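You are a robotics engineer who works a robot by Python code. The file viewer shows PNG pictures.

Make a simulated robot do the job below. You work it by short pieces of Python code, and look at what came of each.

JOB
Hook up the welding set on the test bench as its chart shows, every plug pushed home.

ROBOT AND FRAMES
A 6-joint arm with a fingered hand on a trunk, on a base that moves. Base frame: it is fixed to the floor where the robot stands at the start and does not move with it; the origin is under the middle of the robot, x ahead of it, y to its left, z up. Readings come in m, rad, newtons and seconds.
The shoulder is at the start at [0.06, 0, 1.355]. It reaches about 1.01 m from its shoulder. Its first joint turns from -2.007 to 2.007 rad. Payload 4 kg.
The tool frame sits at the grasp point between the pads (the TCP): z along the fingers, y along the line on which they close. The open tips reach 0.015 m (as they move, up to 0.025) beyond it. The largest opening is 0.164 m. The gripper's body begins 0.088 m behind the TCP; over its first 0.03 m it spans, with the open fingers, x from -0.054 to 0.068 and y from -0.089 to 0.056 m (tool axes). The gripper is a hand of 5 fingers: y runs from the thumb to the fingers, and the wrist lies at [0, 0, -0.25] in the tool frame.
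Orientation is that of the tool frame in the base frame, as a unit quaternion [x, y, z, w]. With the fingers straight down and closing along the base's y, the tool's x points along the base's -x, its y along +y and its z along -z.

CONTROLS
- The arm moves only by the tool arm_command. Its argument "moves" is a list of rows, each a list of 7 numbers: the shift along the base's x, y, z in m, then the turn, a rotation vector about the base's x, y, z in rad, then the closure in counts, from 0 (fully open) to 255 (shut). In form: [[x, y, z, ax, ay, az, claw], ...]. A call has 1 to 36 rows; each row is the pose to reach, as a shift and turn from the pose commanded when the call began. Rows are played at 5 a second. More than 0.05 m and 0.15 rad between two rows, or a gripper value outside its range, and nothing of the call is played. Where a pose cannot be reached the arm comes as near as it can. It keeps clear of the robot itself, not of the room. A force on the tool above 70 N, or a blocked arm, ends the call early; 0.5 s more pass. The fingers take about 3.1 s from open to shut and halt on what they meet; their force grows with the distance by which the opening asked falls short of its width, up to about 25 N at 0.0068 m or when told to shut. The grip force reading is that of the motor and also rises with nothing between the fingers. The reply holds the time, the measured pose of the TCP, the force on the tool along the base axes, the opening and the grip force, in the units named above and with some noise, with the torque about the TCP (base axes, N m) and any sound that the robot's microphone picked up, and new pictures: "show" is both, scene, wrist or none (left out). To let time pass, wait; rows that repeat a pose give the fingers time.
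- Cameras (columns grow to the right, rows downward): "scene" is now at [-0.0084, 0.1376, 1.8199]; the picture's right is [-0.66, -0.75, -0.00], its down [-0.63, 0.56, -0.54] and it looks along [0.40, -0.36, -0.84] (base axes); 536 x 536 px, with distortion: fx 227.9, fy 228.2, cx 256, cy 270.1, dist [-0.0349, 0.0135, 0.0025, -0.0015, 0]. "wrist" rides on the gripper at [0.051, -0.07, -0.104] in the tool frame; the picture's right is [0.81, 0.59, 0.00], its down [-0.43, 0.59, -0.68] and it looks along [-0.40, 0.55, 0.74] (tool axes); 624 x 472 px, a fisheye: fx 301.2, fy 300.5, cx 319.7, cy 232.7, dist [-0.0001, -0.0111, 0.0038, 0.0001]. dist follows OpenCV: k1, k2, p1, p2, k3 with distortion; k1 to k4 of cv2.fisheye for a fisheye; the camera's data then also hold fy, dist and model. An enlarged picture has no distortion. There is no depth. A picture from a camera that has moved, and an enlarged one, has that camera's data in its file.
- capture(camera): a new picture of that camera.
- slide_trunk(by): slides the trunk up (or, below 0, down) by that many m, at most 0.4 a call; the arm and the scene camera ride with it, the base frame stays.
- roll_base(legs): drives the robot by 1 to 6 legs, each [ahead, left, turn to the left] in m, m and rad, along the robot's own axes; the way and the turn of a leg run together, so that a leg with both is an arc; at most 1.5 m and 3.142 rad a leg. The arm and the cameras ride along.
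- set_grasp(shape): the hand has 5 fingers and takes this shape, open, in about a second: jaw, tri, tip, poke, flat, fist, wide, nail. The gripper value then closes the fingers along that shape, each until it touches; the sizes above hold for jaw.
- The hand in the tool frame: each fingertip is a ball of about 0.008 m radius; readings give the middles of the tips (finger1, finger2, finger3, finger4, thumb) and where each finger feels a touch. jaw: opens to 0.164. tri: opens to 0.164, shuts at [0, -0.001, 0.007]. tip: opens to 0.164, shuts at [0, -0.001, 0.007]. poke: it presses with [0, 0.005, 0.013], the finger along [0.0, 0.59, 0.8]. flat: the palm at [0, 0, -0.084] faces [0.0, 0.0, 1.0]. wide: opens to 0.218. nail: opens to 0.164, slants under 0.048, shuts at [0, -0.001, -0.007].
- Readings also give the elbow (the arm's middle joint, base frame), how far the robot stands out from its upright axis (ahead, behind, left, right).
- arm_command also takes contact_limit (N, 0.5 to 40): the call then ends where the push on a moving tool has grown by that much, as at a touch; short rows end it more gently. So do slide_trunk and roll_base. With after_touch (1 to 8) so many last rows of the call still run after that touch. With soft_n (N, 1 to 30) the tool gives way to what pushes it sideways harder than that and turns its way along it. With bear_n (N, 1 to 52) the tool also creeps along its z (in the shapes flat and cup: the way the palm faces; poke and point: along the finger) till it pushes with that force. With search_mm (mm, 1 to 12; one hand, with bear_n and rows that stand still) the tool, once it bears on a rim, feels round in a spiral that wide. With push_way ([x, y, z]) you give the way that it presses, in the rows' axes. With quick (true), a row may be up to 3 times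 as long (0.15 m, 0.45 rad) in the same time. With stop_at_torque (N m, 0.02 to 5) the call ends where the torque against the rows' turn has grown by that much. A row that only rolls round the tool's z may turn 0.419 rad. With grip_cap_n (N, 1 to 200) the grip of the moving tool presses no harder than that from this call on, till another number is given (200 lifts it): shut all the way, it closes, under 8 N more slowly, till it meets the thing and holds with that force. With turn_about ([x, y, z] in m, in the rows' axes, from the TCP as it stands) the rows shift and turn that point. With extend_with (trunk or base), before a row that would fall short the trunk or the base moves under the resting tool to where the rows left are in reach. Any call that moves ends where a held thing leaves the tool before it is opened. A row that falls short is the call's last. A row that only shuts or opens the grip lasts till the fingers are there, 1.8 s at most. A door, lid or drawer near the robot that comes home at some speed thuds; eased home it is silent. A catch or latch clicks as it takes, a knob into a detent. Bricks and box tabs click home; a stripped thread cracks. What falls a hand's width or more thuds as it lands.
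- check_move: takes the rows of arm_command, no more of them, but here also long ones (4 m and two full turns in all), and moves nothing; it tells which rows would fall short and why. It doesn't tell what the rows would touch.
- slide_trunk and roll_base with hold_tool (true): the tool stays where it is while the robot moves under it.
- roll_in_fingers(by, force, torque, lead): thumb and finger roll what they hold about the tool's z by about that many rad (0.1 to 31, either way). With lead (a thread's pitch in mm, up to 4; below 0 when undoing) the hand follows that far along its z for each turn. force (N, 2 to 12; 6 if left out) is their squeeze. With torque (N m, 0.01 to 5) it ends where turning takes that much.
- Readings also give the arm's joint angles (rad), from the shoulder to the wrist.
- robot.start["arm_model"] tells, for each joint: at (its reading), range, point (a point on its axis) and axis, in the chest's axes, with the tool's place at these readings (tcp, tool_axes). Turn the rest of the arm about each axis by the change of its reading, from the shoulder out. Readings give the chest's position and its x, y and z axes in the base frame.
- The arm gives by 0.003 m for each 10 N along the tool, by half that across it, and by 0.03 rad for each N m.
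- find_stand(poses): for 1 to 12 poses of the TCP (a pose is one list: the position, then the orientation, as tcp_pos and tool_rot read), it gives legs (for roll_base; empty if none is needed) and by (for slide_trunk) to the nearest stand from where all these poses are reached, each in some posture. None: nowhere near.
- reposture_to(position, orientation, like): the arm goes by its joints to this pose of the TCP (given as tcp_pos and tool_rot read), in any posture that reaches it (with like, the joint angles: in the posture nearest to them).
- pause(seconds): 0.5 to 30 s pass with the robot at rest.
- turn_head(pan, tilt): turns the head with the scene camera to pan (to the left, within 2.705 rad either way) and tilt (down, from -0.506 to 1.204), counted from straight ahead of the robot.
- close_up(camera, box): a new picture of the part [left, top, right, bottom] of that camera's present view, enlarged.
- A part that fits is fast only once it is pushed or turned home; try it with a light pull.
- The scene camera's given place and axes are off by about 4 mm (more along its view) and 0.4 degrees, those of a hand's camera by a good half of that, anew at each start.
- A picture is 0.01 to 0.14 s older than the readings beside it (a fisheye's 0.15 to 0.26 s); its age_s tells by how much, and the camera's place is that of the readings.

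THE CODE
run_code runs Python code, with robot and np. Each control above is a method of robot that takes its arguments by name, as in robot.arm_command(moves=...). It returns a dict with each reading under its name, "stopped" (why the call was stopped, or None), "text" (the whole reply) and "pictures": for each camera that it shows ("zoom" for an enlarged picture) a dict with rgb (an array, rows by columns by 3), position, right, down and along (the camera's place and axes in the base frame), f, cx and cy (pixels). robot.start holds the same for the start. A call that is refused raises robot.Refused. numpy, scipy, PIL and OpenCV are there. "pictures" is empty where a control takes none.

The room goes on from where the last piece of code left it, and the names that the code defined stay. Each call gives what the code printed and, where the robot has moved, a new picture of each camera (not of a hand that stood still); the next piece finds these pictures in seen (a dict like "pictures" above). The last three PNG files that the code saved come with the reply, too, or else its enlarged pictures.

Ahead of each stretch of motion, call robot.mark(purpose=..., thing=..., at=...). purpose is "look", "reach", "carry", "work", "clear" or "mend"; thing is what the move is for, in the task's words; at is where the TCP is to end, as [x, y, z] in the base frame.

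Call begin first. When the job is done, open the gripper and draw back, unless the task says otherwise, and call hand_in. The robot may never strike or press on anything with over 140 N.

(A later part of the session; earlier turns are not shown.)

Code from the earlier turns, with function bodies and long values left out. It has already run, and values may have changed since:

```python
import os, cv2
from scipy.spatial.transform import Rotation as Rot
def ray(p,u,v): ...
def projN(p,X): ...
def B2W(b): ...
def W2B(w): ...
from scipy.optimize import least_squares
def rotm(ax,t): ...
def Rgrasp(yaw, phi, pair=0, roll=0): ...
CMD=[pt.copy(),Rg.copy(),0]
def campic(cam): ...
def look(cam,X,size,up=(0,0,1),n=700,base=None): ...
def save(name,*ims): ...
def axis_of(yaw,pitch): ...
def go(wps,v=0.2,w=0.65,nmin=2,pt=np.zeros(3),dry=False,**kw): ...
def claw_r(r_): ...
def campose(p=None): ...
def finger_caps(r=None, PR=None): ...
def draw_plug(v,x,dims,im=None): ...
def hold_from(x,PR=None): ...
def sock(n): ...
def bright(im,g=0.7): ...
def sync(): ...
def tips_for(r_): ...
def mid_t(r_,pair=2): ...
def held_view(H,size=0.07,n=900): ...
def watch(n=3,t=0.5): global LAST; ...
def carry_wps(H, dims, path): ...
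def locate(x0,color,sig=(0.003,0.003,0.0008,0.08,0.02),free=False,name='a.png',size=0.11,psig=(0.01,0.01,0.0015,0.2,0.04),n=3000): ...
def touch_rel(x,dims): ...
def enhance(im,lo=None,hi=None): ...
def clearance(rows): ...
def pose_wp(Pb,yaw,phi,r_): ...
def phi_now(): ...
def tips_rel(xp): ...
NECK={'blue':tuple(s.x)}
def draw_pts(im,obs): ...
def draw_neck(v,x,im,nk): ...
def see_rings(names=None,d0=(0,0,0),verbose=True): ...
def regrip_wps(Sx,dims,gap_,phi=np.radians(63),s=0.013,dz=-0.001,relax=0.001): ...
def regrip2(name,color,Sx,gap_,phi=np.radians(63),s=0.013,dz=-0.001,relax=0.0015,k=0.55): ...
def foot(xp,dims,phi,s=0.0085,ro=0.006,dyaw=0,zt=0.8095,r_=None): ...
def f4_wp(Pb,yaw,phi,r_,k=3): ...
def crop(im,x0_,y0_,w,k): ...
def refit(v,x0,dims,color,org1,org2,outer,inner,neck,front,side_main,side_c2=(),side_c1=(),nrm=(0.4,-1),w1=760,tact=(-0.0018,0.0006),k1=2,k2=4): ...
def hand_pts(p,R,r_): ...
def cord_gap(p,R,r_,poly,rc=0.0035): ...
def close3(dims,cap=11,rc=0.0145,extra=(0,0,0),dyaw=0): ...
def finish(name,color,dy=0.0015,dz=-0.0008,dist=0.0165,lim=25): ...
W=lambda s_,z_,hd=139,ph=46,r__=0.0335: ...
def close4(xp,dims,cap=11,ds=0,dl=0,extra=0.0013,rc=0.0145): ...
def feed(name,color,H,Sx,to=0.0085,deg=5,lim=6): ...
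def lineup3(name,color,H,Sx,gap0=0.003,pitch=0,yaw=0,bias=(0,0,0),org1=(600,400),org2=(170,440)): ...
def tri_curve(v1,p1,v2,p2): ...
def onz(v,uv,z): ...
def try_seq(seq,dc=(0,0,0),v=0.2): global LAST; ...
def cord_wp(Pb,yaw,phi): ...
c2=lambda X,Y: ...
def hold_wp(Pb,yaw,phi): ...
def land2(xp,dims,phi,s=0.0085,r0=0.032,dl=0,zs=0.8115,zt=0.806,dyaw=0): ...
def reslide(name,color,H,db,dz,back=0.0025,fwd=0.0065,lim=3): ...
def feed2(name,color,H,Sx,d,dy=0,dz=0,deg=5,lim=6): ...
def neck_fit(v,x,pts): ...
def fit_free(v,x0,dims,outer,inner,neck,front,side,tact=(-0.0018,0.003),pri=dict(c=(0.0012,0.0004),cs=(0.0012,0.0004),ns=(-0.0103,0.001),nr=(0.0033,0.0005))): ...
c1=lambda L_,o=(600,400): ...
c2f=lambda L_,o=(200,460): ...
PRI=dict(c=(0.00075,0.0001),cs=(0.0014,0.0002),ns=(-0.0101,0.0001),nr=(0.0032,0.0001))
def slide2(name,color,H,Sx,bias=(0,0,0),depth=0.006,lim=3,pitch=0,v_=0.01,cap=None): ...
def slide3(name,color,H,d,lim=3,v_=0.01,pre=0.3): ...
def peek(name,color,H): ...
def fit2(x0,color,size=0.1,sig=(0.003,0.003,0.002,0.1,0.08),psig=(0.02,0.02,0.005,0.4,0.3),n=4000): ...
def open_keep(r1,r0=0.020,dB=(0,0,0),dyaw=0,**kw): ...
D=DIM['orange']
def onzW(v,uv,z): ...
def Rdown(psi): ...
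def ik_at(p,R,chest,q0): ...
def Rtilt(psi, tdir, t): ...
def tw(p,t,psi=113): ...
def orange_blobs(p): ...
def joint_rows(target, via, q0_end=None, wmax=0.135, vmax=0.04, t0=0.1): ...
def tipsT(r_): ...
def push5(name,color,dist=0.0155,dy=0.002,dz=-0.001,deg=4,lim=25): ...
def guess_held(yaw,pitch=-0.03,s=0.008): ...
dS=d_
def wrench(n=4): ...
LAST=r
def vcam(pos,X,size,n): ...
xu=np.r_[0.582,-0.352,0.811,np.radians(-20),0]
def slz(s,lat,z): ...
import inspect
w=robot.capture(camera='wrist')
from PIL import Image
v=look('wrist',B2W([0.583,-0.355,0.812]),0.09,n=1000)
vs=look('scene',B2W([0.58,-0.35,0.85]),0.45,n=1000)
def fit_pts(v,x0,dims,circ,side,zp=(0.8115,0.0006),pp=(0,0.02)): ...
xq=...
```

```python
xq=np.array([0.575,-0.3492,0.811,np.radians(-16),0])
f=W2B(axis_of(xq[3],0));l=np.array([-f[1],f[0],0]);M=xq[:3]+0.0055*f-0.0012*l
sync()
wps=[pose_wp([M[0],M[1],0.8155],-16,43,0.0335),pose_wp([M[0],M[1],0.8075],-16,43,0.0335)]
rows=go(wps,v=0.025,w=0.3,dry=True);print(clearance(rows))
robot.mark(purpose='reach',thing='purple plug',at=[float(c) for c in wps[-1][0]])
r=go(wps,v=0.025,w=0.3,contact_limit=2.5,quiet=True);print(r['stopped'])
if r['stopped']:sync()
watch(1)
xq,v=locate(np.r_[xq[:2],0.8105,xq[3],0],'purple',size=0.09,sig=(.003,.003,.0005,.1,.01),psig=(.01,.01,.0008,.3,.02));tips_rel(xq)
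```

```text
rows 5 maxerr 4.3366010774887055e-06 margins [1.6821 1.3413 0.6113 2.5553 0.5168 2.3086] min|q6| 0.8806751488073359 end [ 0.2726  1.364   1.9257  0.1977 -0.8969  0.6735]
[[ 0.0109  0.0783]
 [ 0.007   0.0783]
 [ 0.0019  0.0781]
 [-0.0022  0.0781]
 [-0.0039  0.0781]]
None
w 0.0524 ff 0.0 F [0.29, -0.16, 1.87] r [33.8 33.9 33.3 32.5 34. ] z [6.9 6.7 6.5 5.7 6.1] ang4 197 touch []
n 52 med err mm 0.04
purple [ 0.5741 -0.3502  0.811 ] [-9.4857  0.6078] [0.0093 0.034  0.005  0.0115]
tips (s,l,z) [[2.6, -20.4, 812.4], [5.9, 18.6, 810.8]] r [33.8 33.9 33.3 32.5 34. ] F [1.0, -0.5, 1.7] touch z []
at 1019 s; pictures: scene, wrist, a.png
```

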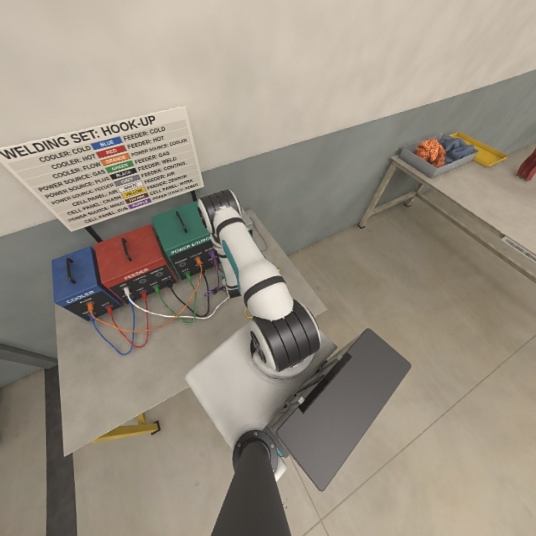

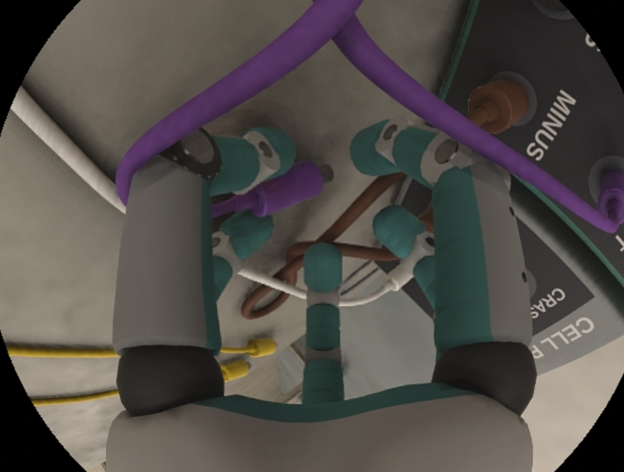

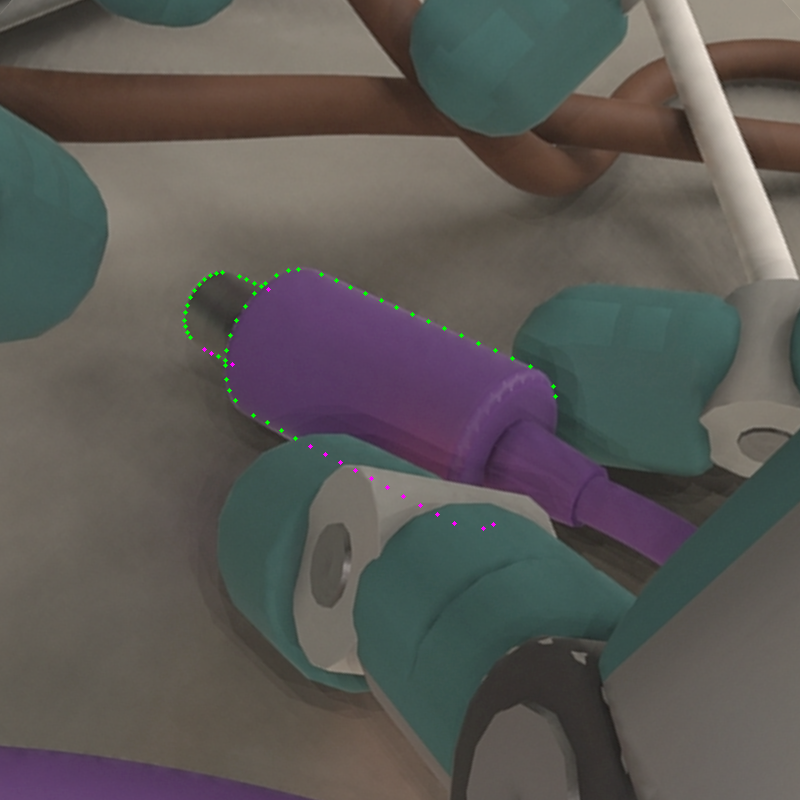

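```python
P,Rr=campose();print('cmd',W2B(CMD[0]),'meas',W2B(P), 'rot err',np.degrees(Rot.from_matrix(Rr@CMD[1].T).as_rotvec()) if 'Rot' in globals() else None)
print(LAST['fingertips'],mid_t(0.0335),LAST['wrist_force'],LAST.get('wrist_torque'))
v=look('wrist',B2W([0.555,-0.355,0.808]),0.09,n=1000);save('a.png',bright(v['rgb'],0.7))
```

```text
cmd [ 0.5944 -0.356   0.8311] meas [ 0.5934 -0.3561  0.834 ] rot err [ 0.2977  0.5641 -0.0364]
[[0.0324, -0.0096, 0.0069], [0.0202, 0.0272, 0.0067], [-0.0197, 0.0268, 0.0065], [-0.0311, -0.0094, 0.0057], [-0.0005, -0.034, 0.0061]] [-0.0159 -0.0219  0.007 ] [1.0, -0.5, 1.7] [0.0, 0.06, -0.02]
at 1019 s; pictures: a.png
```

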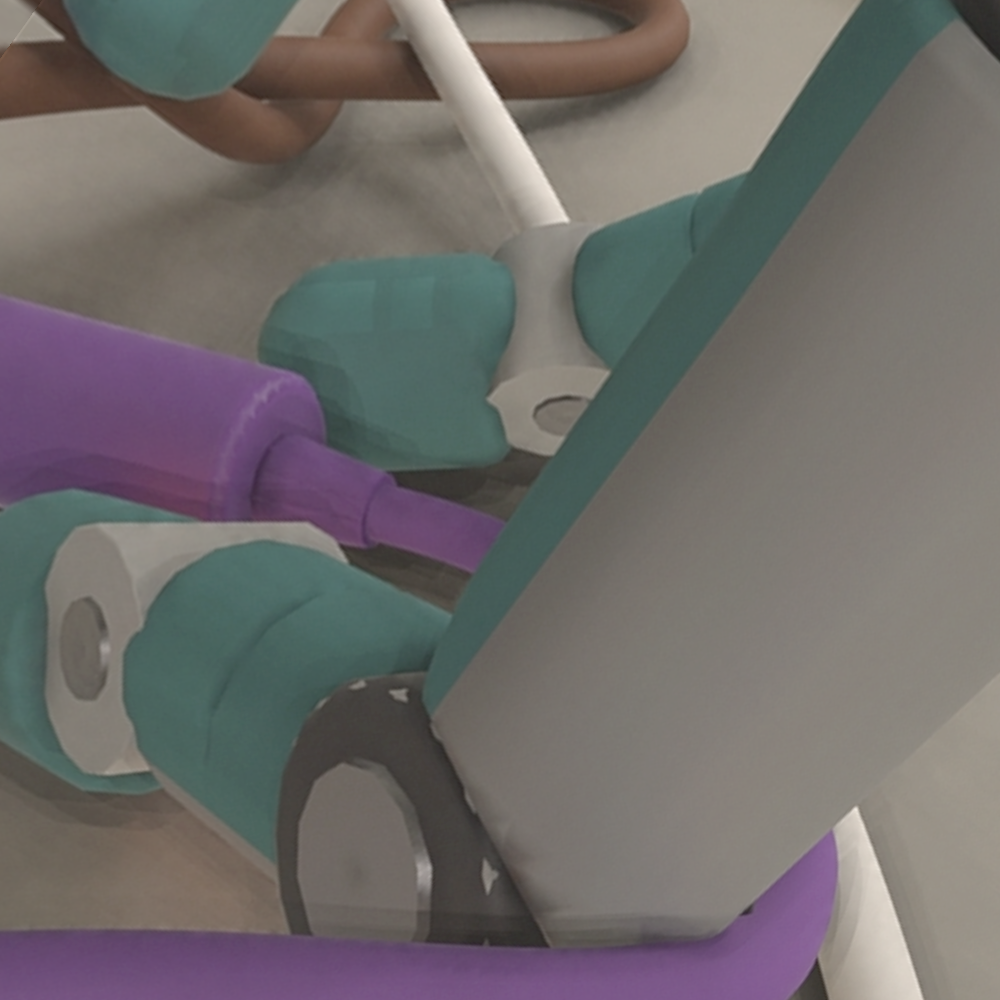

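```python
for ph in (36,38,40,43,46,50):
    R=Rgrasp(0,np.radians(ph),2);r_=0.025
    P=B2W([0,0,0.])-R@mid_t(r_)
    caps=finger_caps(tips_for(r_))
    amax=max(W2B(P+R@p_)[0]+rad for a,b,rad in caps for p_ in (a,b))
    r_=0.0335;P=-R@mid_t(r_);caps=finger_caps(tips_for(r_))
    low=[(round(1000*W2B(P+R@p_)[0]),round(1000*(W2B(P+R@p_)[2]-rad),1)) for a,b,rad in caps[9:12] for p_ in (a,b)]
    print(ph,'gap at pin contact (s=7.5)',round(1000*(0.038-amax),1),low)
```

```text
36 gap at pin contact (s=7.5) -15.8 [(-65, np.float64(59.2)), (-47, np.float64(7.6)), (-47, np.float64(8.1)), (-15, np.float64(-8.9)), (-15, np.float64(-8.4)), (0, np.float64(-11.5))]
38 gap at pin contact (s=7.5) -13.6 [(-67, np.float64(56.9)), (-48, np.float64(6.0)), (-48, np.float64(6.5)), (-15, np.float64(-9.4)), (-15, np.float64(-8.9)), (0, np.float64(-11.5))]
40 gap at pin contact (s=7.5) -12.1 [(-69, np.float64(54.5)), (-49, np.float64(4.3)), (-49, np.float64(4.8)), (-15, np.float64(-9.9)), (-15, np.float64(-9.4)), (0, np.float64(-11.5))]
43 gap at pin contact (s=7.5) -9.6 [(-73, np.float64(50.8)), (-49, np.float64(1.7)), (-49, np.float64(2.2)), (-15, np.float64(-10.7)), (-15, np.float64(-10.2)), (0, np.float64(-11.5))]
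46 gap at pin contact (s=7.5) -7.1 [(-76, np.float64(46.9)), (-50, np.float64(-0.9)), (-50, np.float64(-0.4)), (-15, np.float64(-11.4)), (-15, np.float64(-10.9)), (0, np.float64(-11.5))]
50 gap at pin contact (s=7.5) -3.6 [(-80, np.float64(41.5)), (-51, np.float64(-4.4)), (-51, np.float64(-3.9)), (-15, np.float64(-12.5)), (-15, np.float64(-12.0)), (0, np.float64(-11.5))]
at 1019 s; pictures: none, as the robot has not moved
```

```python
f=W2B(axis_of(xq[3],0));l=np.array([-f[1],f[0],0]);M=xq[:3]+0.0068*f-0.0010*l
sync()
wps=[pose_wp([M[0],M[1],0.8115],-12,40,0.0325),pose_wp([M[0],M[1],0.8075],-11,39,0.0325)]
robot.mark(purpose='reach',thing='purple plug',at=[float(c) for c in wps[-1][0]])
r=go(wps,v=0.015,w=0.15,contact_limit=2.5,quiet=True);print(r['stopped'])
if r['stopped']:sync()
watch(1)
xq,v=locate(np.r_[xq[:2],0.8105,xq[3],0],'purple',size=0.09,sig=(.003,.003,.0005,.1,.01),psig=(.01,.01,.0008,.3,.02));tips_rel(xq);print(W2B(CMD[0]),W2B(campose()[0]))
```

```text
STOPPED stopped in row 6: the force on the tool changed by as much as was asked; the commanded pose now lies on the row's line, as far along as the tool got
stopped in row 6: the force on the tool changed by as much as was asked; the commanded pose now lies on the row's line, as far along as the tool got
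w 0.0498 ff 0.0 F [-1.44, 0.51, 0.94] r [33.8 32.9 32.6 32.8 32.7] z [6.9 7.2 7.8 5.9 6.6] ang4 199 touch []
n 55 med err mm 0.04
purple [ 0.573  -0.3492  0.8118] [-9.2155  4.1247] [0.0093 0.034  0.005  0.0115]
tips (s,l,z) [[6.2, -20.7, 809.9], [8.3, 17.1, 809.4]] r [33.8 32.9 32.6 32.8 32.7] F [-2.9, 0.9, -0.1] touch z []
[ 0.5956 -0.3571  0.8315] [ 0.5961 -0.3555  0.8315]
at 1021 s; pictures: scene, wrist, a.png
```

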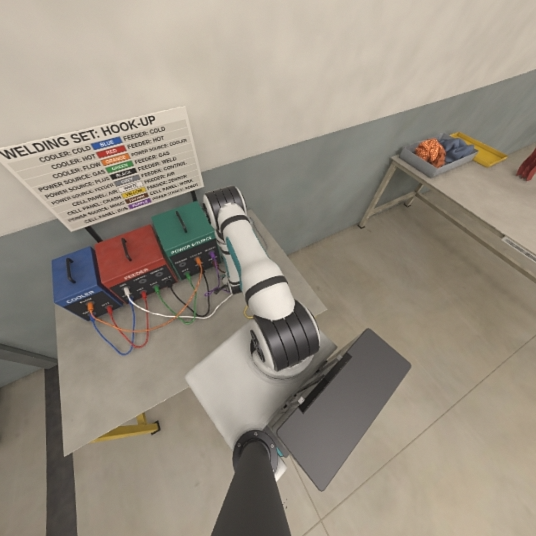

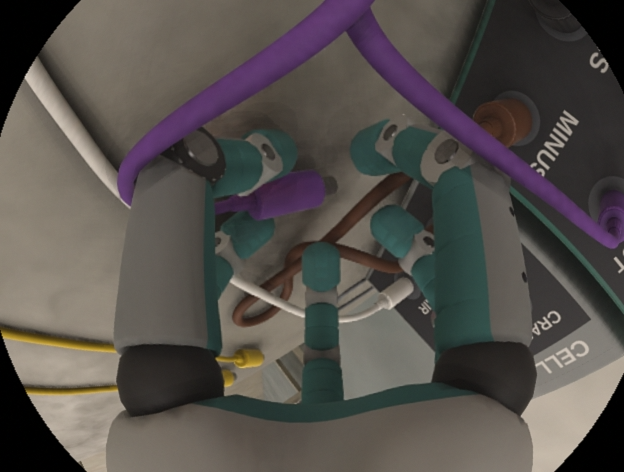

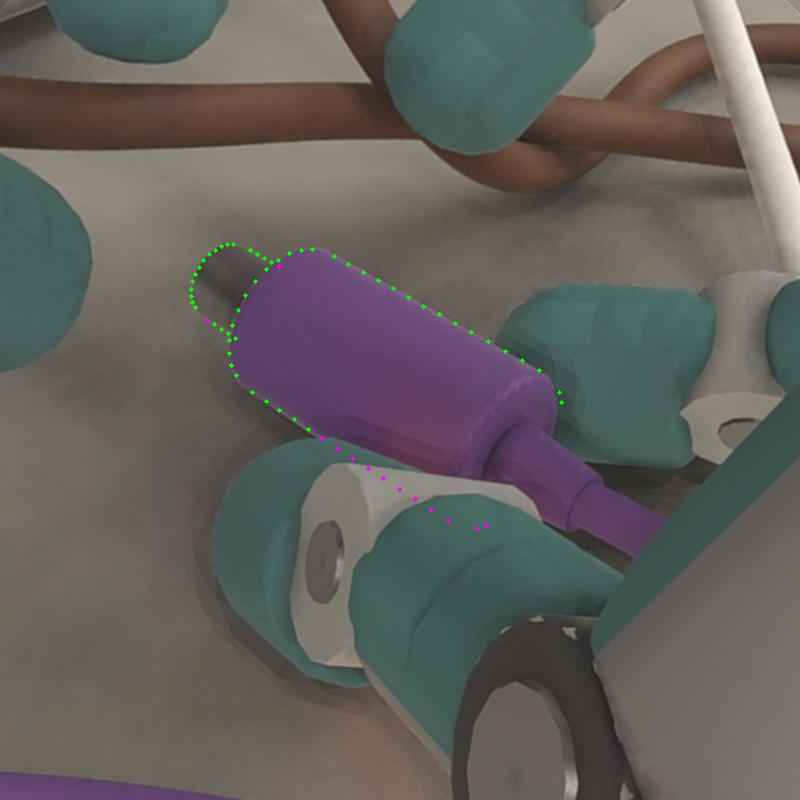

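```python
p=campic('wrist')
v=look('wrist',B2W([0.716,-0.44,0.98]),0.30,n=900)
im=bright(v['rgb'],0.8).copy()
for z_ in (0.935,1.0,1.02,1.04,1.06,1.08,1.10):
    uv=np.stack(projN(v,B2W(np.array([[0.716,b_,z_] for b_ in np.linspace(-0.545,-0.36,20)]))),-1);cv2.polylines(im,[uv.astype(np.int32)],False,(0,255,0),1);cv2.putText(im,str(z_),tuple(uv[-1].astype(int)),0,0.5,(0,255,0))
save('a.png',im)
Sb=sock('c_bus')+dS;print(Sb)
for ph in (39,46):
  for roll in (0,30,45):
    R=Rgrasp(0,np.radians(ph),2,np.radians(roll));r_=0.025;P=B2W(Sb+[-0.038,0,0])-R@mid_t(r_)
    caps=finger_caps(tips_for(r_));o=[]
    for k in range(5):
        pts=[(W2B(P+R@p_),rad) for a,b,rad in caps[3*k:3*k+3] for p_ in (a,b)];q,rad=max(pts,key=lambda t:t[0][0]+t[1]);o.append((round(1000*(Sb[0]-q[0]-rad),1),round(q[1],3),round(q[2],3)))
    print(ph,roll,[tuple(float(c) for c in t) for t in o[:3]])
```

```text
[ 0.7183 -0.492   0.9365]
39 0 [(4.8, -0.468, 0.954), (-12.8, -0.492, 0.981), (4.8, -0.516, 0.954)]
39 30 [(4.8, -0.48, 0.964), (-12.8, -0.514, 0.975), (4.8, -0.521, 0.94)]
39 45 [(4.8, -0.488, 0.966), (-12.8, -0.524, 0.968), (4.8, -0.521, 0.932)]
46 0 [(7.1, -0.468, 0.957), (-7.1, -0.492, 0.986), (7.1, -0.516, 0.957)]
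46 30 [(7.1, -0.481, 0.966), (-7.1, -0.517, 0.979), (7.1, -0.523, 0.942)]
46 45 [(7.1, -0.489, 0.967), (-7.1, -0.527, 0.971), (7.1, -0.523, 0.934)]
at 1021 s; pictures: a.png
```

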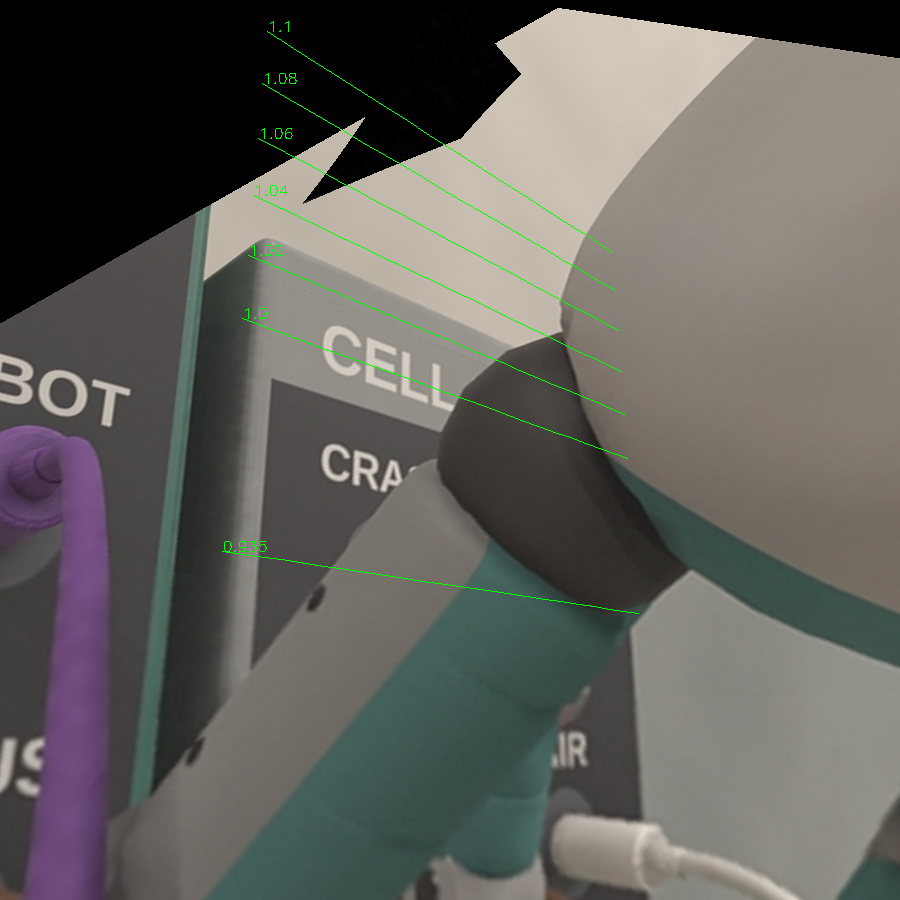

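```python
robot.mark(purpose='reach',thing='purple plug',at=[float(c) for c in campose()[0]])
close4(xq,D,cap=11,ds=-0.0026,dl=0.0003,extra=0.001)
x0=guess_held(xq[3],pitch=0.05,s=0.007)
xq2,v=locate(x0,'purple',size=0.08,sig=(.003,.003,.002,.1,.1),psig=(.01,.01,.003,.3,.2));tips_rel(xq2)
```

```text
w 0.0314 ff 11.1 F [5.59, 0.68, 4.9] r [12.  19.9  8.8 17.2 21.8] z [ 1.1  5.  -0.5  3.1  5.1] ang4 175 touch [1, 0, 0, 1, 1]
tips (s,l,z) [[19.4, -16.0, 817.5], [14.8, 11.7, 810.3]] r [12.  19.9  8.8 17.2 21.8] F [4.6, 0.0, 5.1] touch z [np.float64(818.8), None, None, np.float64(816.9), np.float64(811.7)]
n 7 med err mm 0.02
purple [ 0.585  -0.3575  0.8131] [-10.1556 -12.9011] [0.0093 0.034  0.005  0.0115]
tips (s,l,z) [[6.3, -9.6, 817.5], [1.3, 18.0, 810.3]] r [12.  19.9  8.8 17.2 21.8] F [4.6, 0.0, 5.1] touch z [np.float64(818.8), None, None, np.float64(816.9), np.float64(811.7)]
at 1024 s; pictures: scene, wrist, a.png
```

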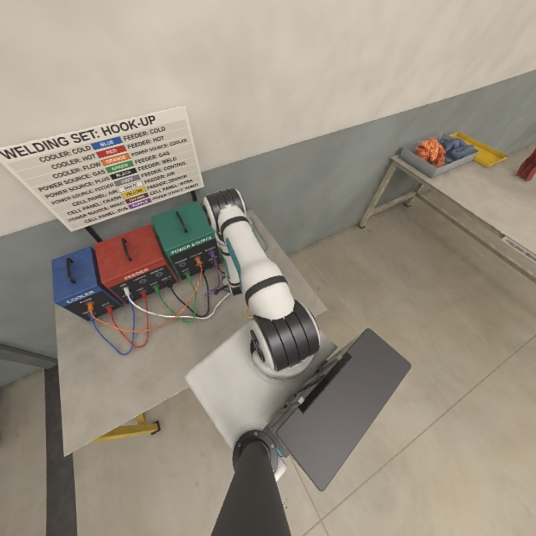

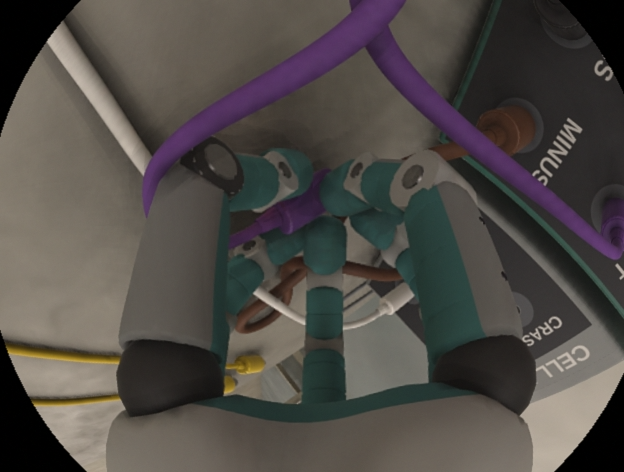

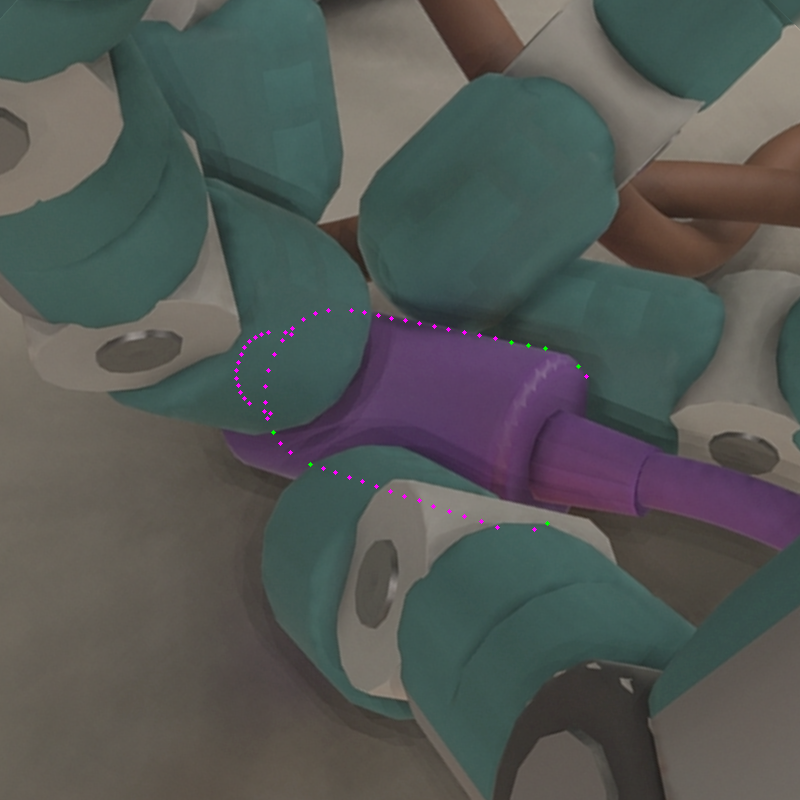

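```python
v=look('wrist',B2W([0.595,-0.352,0.812]),0.07,n=1000);v['tool']=campose();v['caps']=finger_caps()
E=enhance(v['rgb']);save('a.png',E)
P,Rr=campose();print([W2B(P+Rr@np.array(t)).round(4).tolist() for t in LAST['fingertips']]);print([None if t is None else W2B(P+Rr@np.array(t)).round(4).tolist() for t in LAST['touch']]);print(phi_now(),claw_r(0.0145),CMD[2])
```

```text
[[0.6023, -0.3437, 0.8267], [0.6155, -0.3552, 0.8345], [0.5978, -0.3629, 0.8282], [0.5895, -0.3681, 0.8175], [0.5895, -0.34, 0.8103]]
[[0.6063, -0.3461, 0.8188], None, None, [0.5905, -0.3643, 0.8169], [0.5892, -0.346, 0.8117]]
39.212867257419965 235 235.0
at 1024 s; pictures: a.png
```

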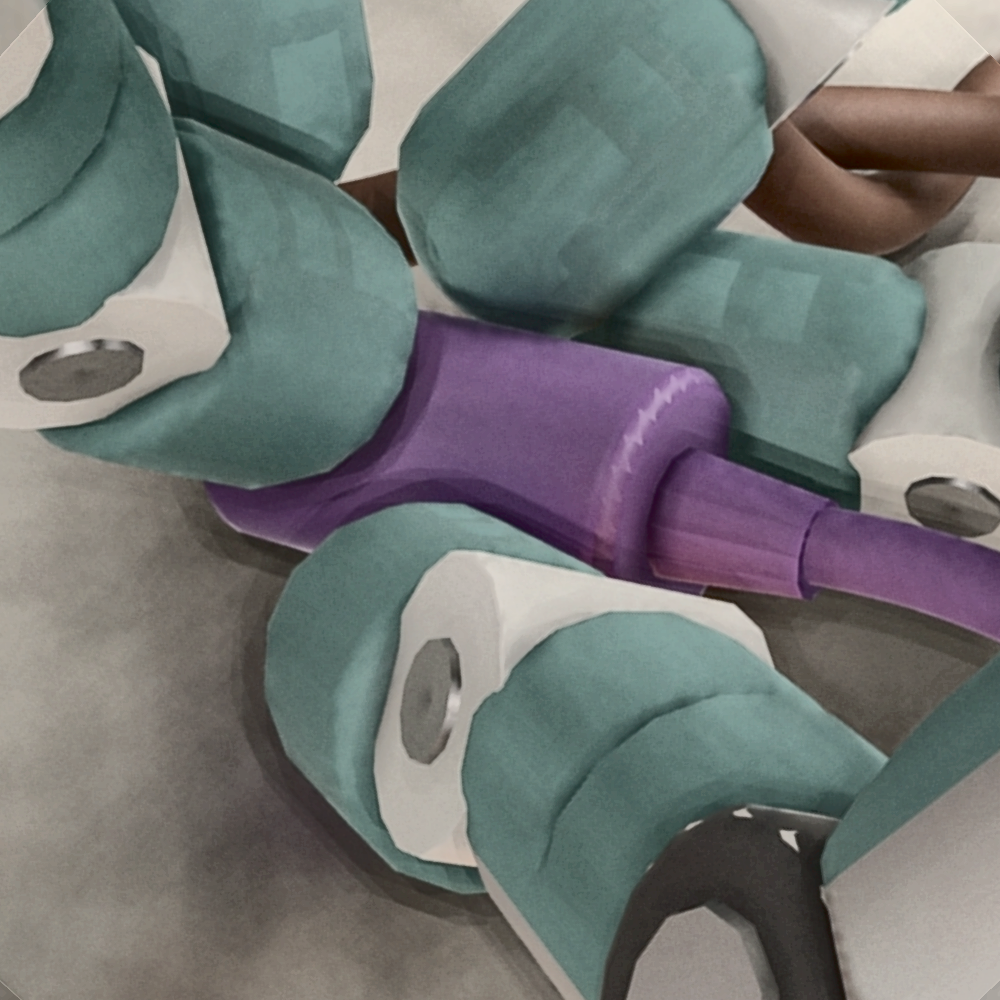

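```python
sync();p0=CMD[0].copy()
robot.mark(purpose='carry',thing='purple plug to CELL PANEL: BUS',at=[float(c) for c in B2W(Sb+[-0.04,0,0.02])])
r=go([(p0+B2W([0,0,0.004]),CMD[1],CMD[2]),(p0+B2W([-0.006,0,0.018]),rotm(B2W([0,-1,0]),np.radians(5))@CMD[1],CMD[2])],v=0.03,w=0.2,quiet=True);watch(2)
P,Rr=campose();print([W2B(P+Rr@np.array(t)).round(4).tolist() for t in LAST['fingertips']]);print([None if t is None else W2B(P+Rr@np.array(t)).round(4).tolist() for t in LAST['touch']]);print(phi_now())
x0=guess_held(np.radians(5),pitch=-0.15,s=0.008);H=hold_from(x0);v,x0=held_view(H,size=0.07,n=1000);E=enhance(v['rgb']);save('a.png',E)
```

```text
w 0.0234 ff 10.0 F [0.35, -0.04, -0.03] r [10.4  9.9  9.8 17.6 20.1] z [1.3 2.6 0.2 4.4 6.4] ang4 171 touch [0, 0, 0, 1, 1]
w 0.0232 ff 9.9 F [-0.13, 0.07, 0.08] r [10.6  9.9  9.8 17.6 20.1] z [2.  2.6 0.2 4.4 6.4] ang4 171 touch [0, 0, 0, 1, 1]
[[0.5928, -0.3463, 0.8426], [0.5962, -0.3571, 0.8469], [0.5878, -0.3653, 0.8435], [0.582, -0.3704, 0.8329], [0.5828, -0.3424, 0.8261]]
[None, None, None, [0.5825, -0.3655, 0.8332], [0.5832, -0.3472, 0.8274]]
43.592659370989914
at 1026 s; pictures: scene, wrist, a.png
```

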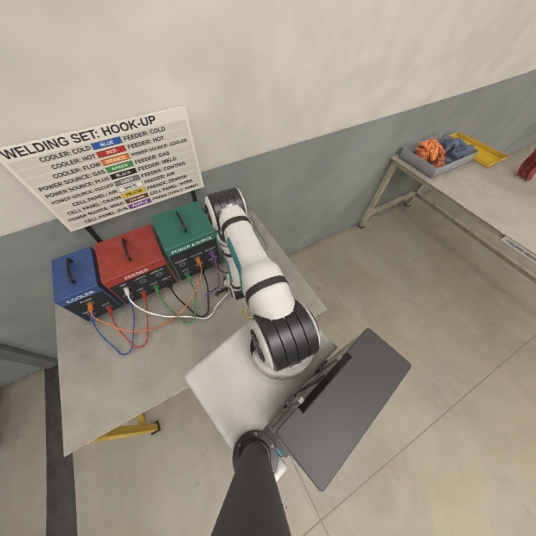

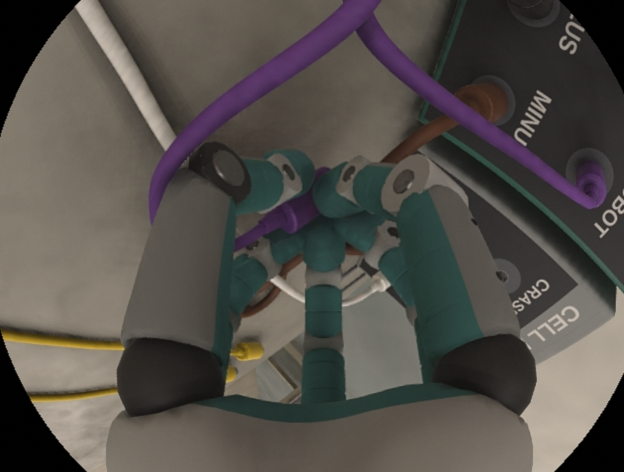

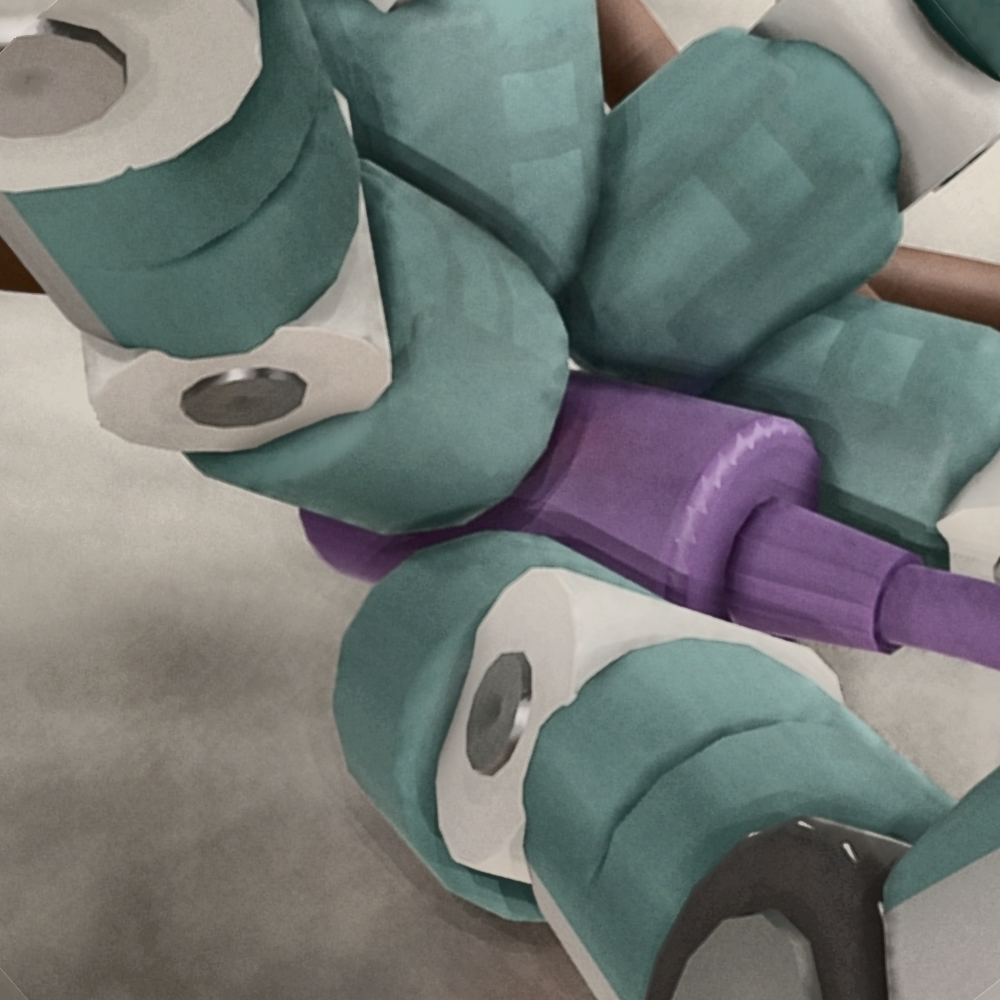

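```python
save('b.png',crop(E,600,360,380,2),crop(E,260,450,190,4))
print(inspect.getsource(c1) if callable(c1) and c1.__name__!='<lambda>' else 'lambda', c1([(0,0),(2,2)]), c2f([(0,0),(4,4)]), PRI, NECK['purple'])
```

```text
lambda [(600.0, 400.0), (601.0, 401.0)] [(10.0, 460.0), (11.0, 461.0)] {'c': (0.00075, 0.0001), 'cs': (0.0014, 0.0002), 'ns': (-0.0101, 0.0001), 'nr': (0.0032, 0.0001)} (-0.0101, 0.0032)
at 1026 s; pictures: b.png
```

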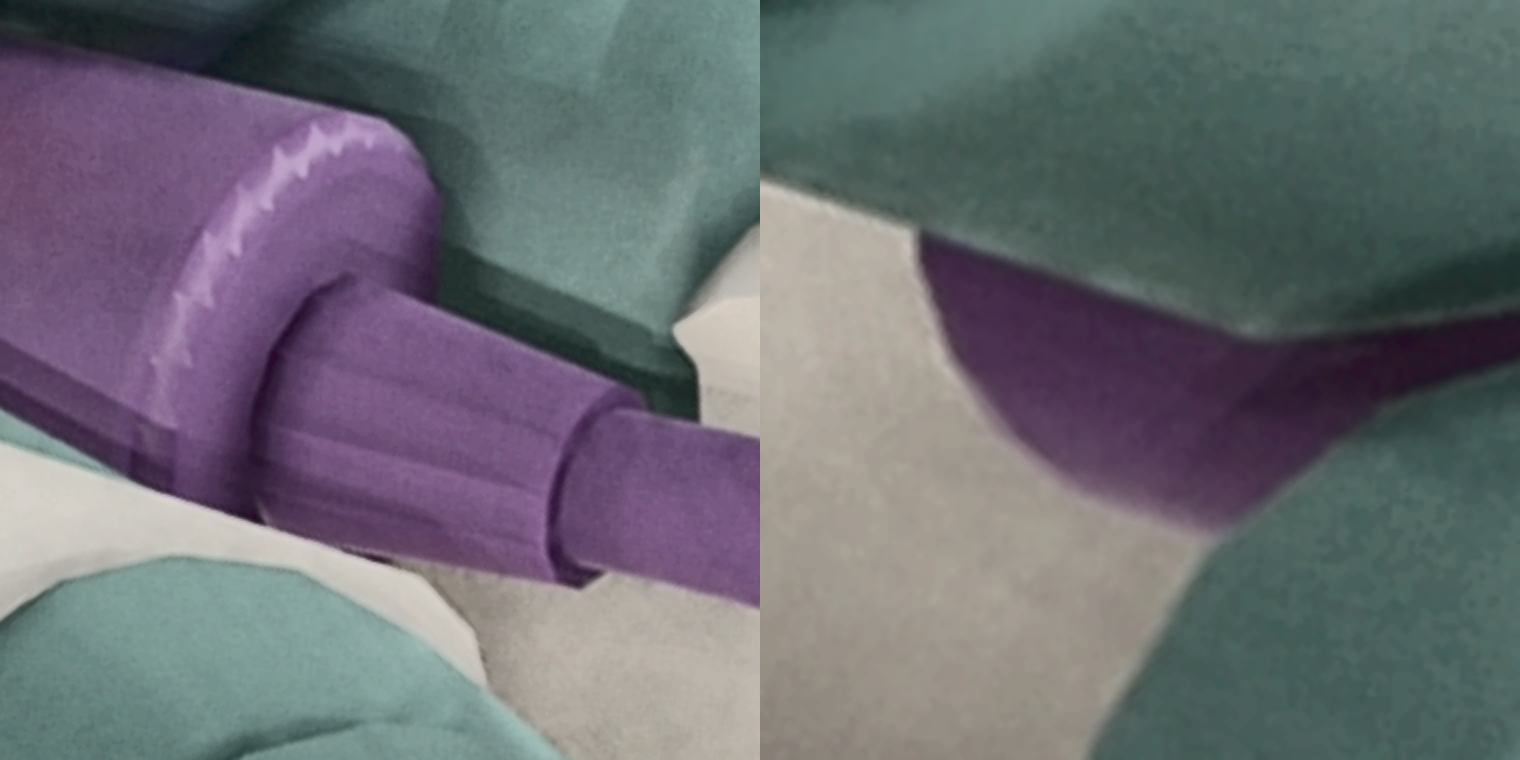

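```python
ca=lambda pts,o=(600,360),k=2:[(o[0]+x/k,o[1]+y/k) for x,y in pts]
cb=lambda pts,o=(260,450),k=4:[(o[0]+(x-760)/k,o[1]+y/k) for x,y in pts]
Sx=Sb.copy()
xa,sh=fit_free(v,x0,D,ca([(300,125),(230,185),(175,275),(140,370),(130,450)]),ca([(415,145),(441,205),(438,285),(235,255),(190,350),(176,440)]),ca([(618,385),(575,425),(550,480),(546,540),(560,580)]),cb([(918,240),(950,345),(1010,435),(1080,490)]),ca([(20,40),(170,74),(330,108)])+cb([(1140,515),(1200,535)]),tact=(-0.001,0.002),pri=PRI)
im=draw_neck(v,xa,draw_plug(v,xa,D,E),NECK['purple']);save('a.png',im);touch_rel(xa,D);H=hold_from(xa)
```

```text
rms 1.07 sd [0.0004 0.0006 0.0004 0.0113 0.0072 0.0001 0.0001 0.0001 0.0001] shape [  0.71   1.27 -10.09   3.2 ]
plug [ 0.5737 -0.3539  0.8314] [ 1.5195 -5.5615] tips s [18.2 20.9 12.6  7.7  9.9] radial [14.8 18.  17.8 16.9 12.1] phi_eff 49
tip-S [-0.0994  0.1393 -0.1094]
tips (s,l,u) [[18.2, 7.1, 13.0], [20.9, -3.8, 17.6], [12.6, -11.7, 13.3], [7.7, -16.8, 2.2], [9.9, 11.2, -4.4]]
touch (s,l,u) [None, None, None, [8.3, -11.9, 2.6], [10.1, 6.4, -3.0]]
at 1026 s; pictures: a.png
```

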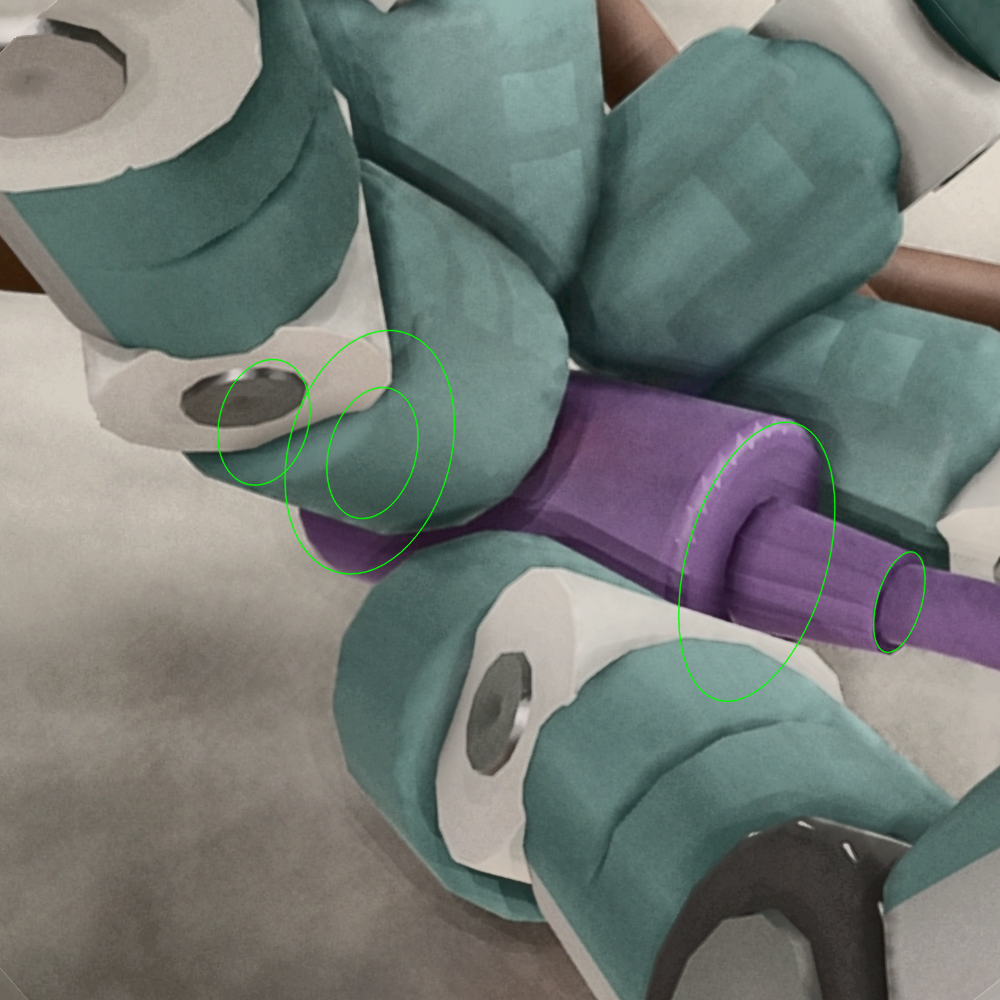

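```python
sync()
wps=carry_wps(H,D,[([0.568,-0.358,0.87],0,-3),([0.585,-0.39,0.925],-3,2),([0.615,-0.44,0.938],-5,4)])
rows=go(wps,v=0.08,w=0.4,pt=H[0],dry=True);print(clearance(rows).min(0))
r=go(wps,v=0.08,w=0.4,pt=H[0],quiet=True);watch(2)
vs=look('scene',B2W([0.6,-0.35,0.9]),0.40,n=900);save('b.png',bright(vs['rgb'],0.8))
w=campic('wrist');Image.fromarray(w['rgb']).resize((1248,944),Image.LANCZOS).save('a.png')
```

```text
rows 12 maxerr 2.982434583920395e-07 margins [1.4712 1.3652 0.4097 2.7259 0.339  2.3317] min|q6| 0.971212001297532 end [ 0.4836  1.1277  2.0857  0.0344 -1.0222  0.6448]
[0.0201 0.0611]
w 0.0233 ff 10.4 F [0.26, 0.26, 0.05] r [10.6  9.9  9.8 17.6 20. ] z [2.  2.6 0.2 4.4 6. ] ang4 171 touch [0, 0, 0, 1, 1]
w 0.0233 ff 9.5 F [-0.11, -0.2, -0.63] r [10.6  9.9  9.8 17.6 20. ] z [2.  2.6 0.2 4.4 6. ] ang4 171 touch [0, 0, 0, 1, 1]
at 1030 s; pictures: scene, wrist, b.png, a.png
```

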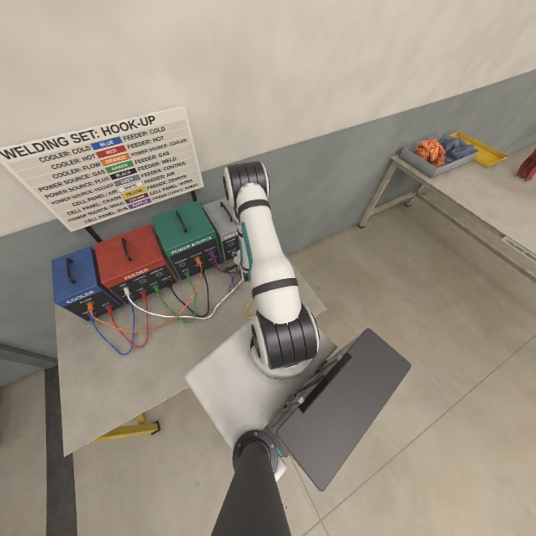

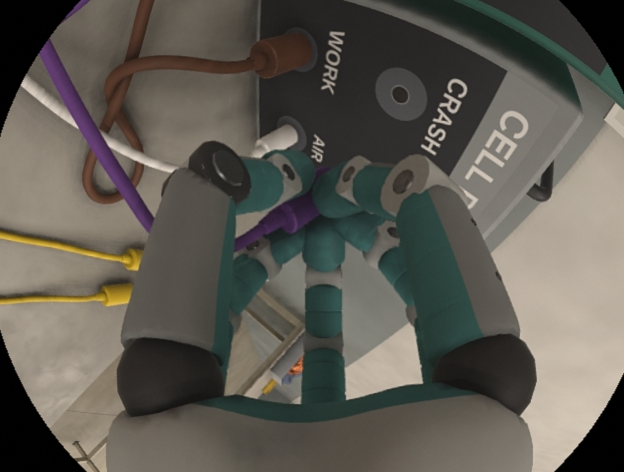

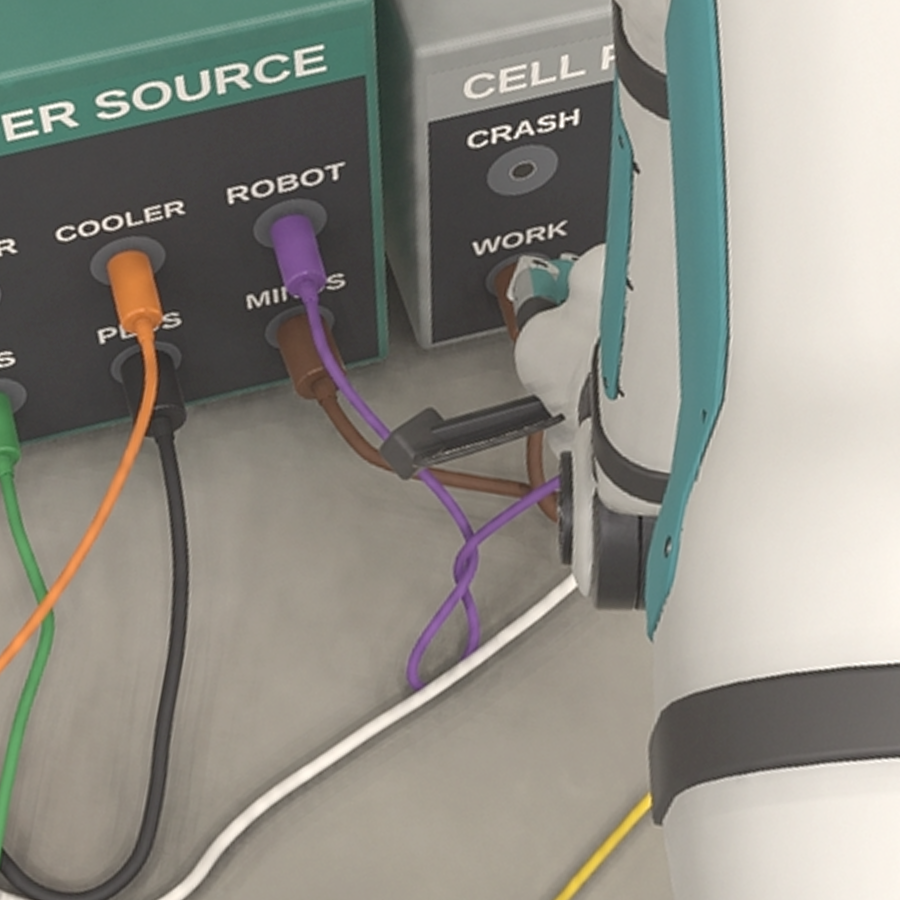

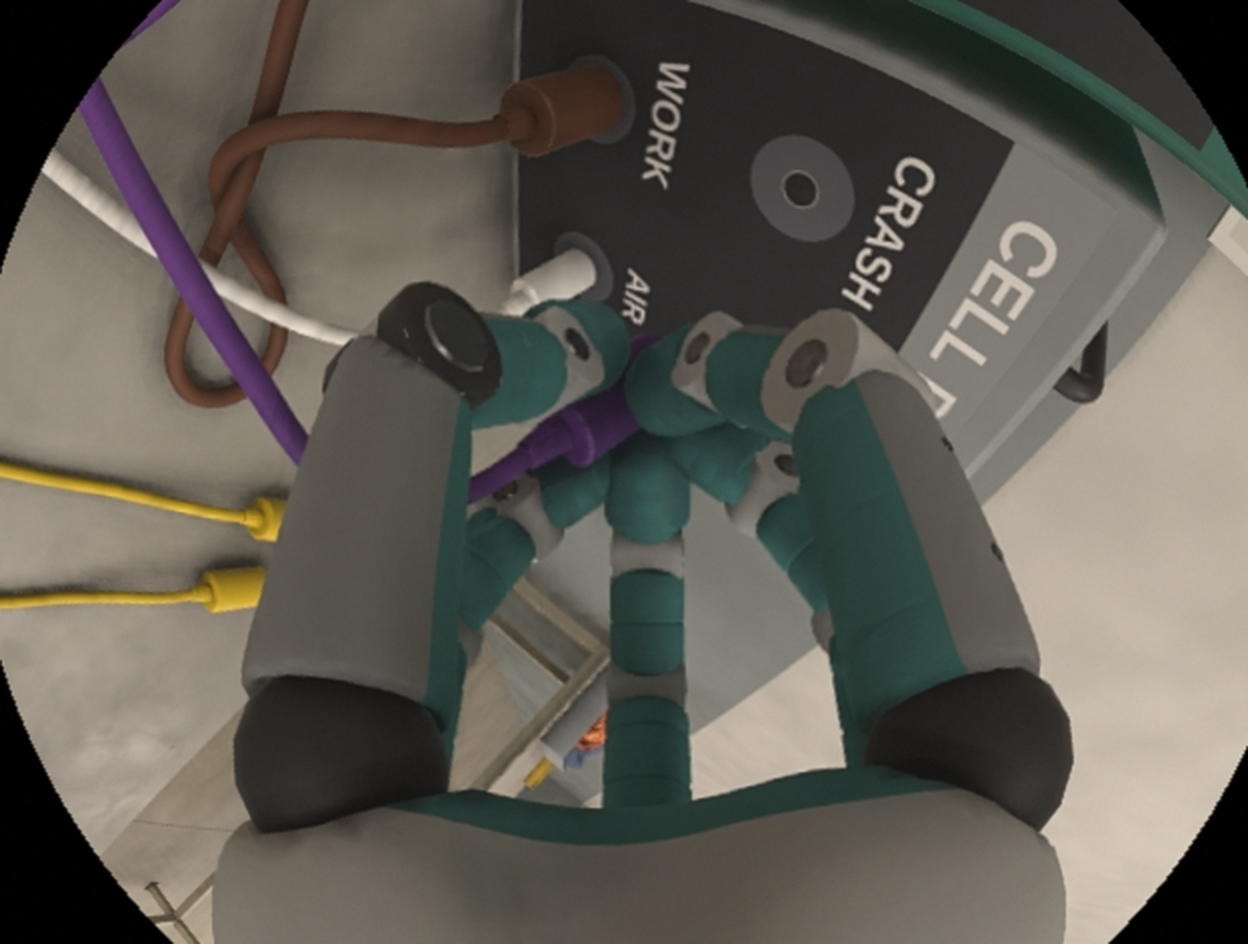

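```python
print(sock('c_bus'),sock('c_crash'),sock('c_air'),sock('c_work'))
```

```text
[ 0.717  -0.4977  0.935 ] [ 0.717  -0.4194  0.935 ] [ 0.717  -0.4981  0.855 ] [ 0.717  -0.4198  0.855 ]
at 1030 s; pictures: none, as the robot has not moved
```

```python
d_,vc,used=see_rings(d0=np.array([-0.0015,0.004,0.0015]));print(dS,d_)
v,x0=held_view(H,size=0.06,n=1000);E=enhance(v['rgb']);save('a.png',draw_neck(v,x0,draw_plug(v,x0,D,E),NECK['purple']))
```

```text
rings shift [-0.0029  0.0035  0.0021] {'c_work': (49, 0.25), 'c_crash': (72, 0.06)}
[0.0013 0.0057 0.0015] [-0.0029  0.0035  0.0021]
at 1030 s; pictures: a.png
```

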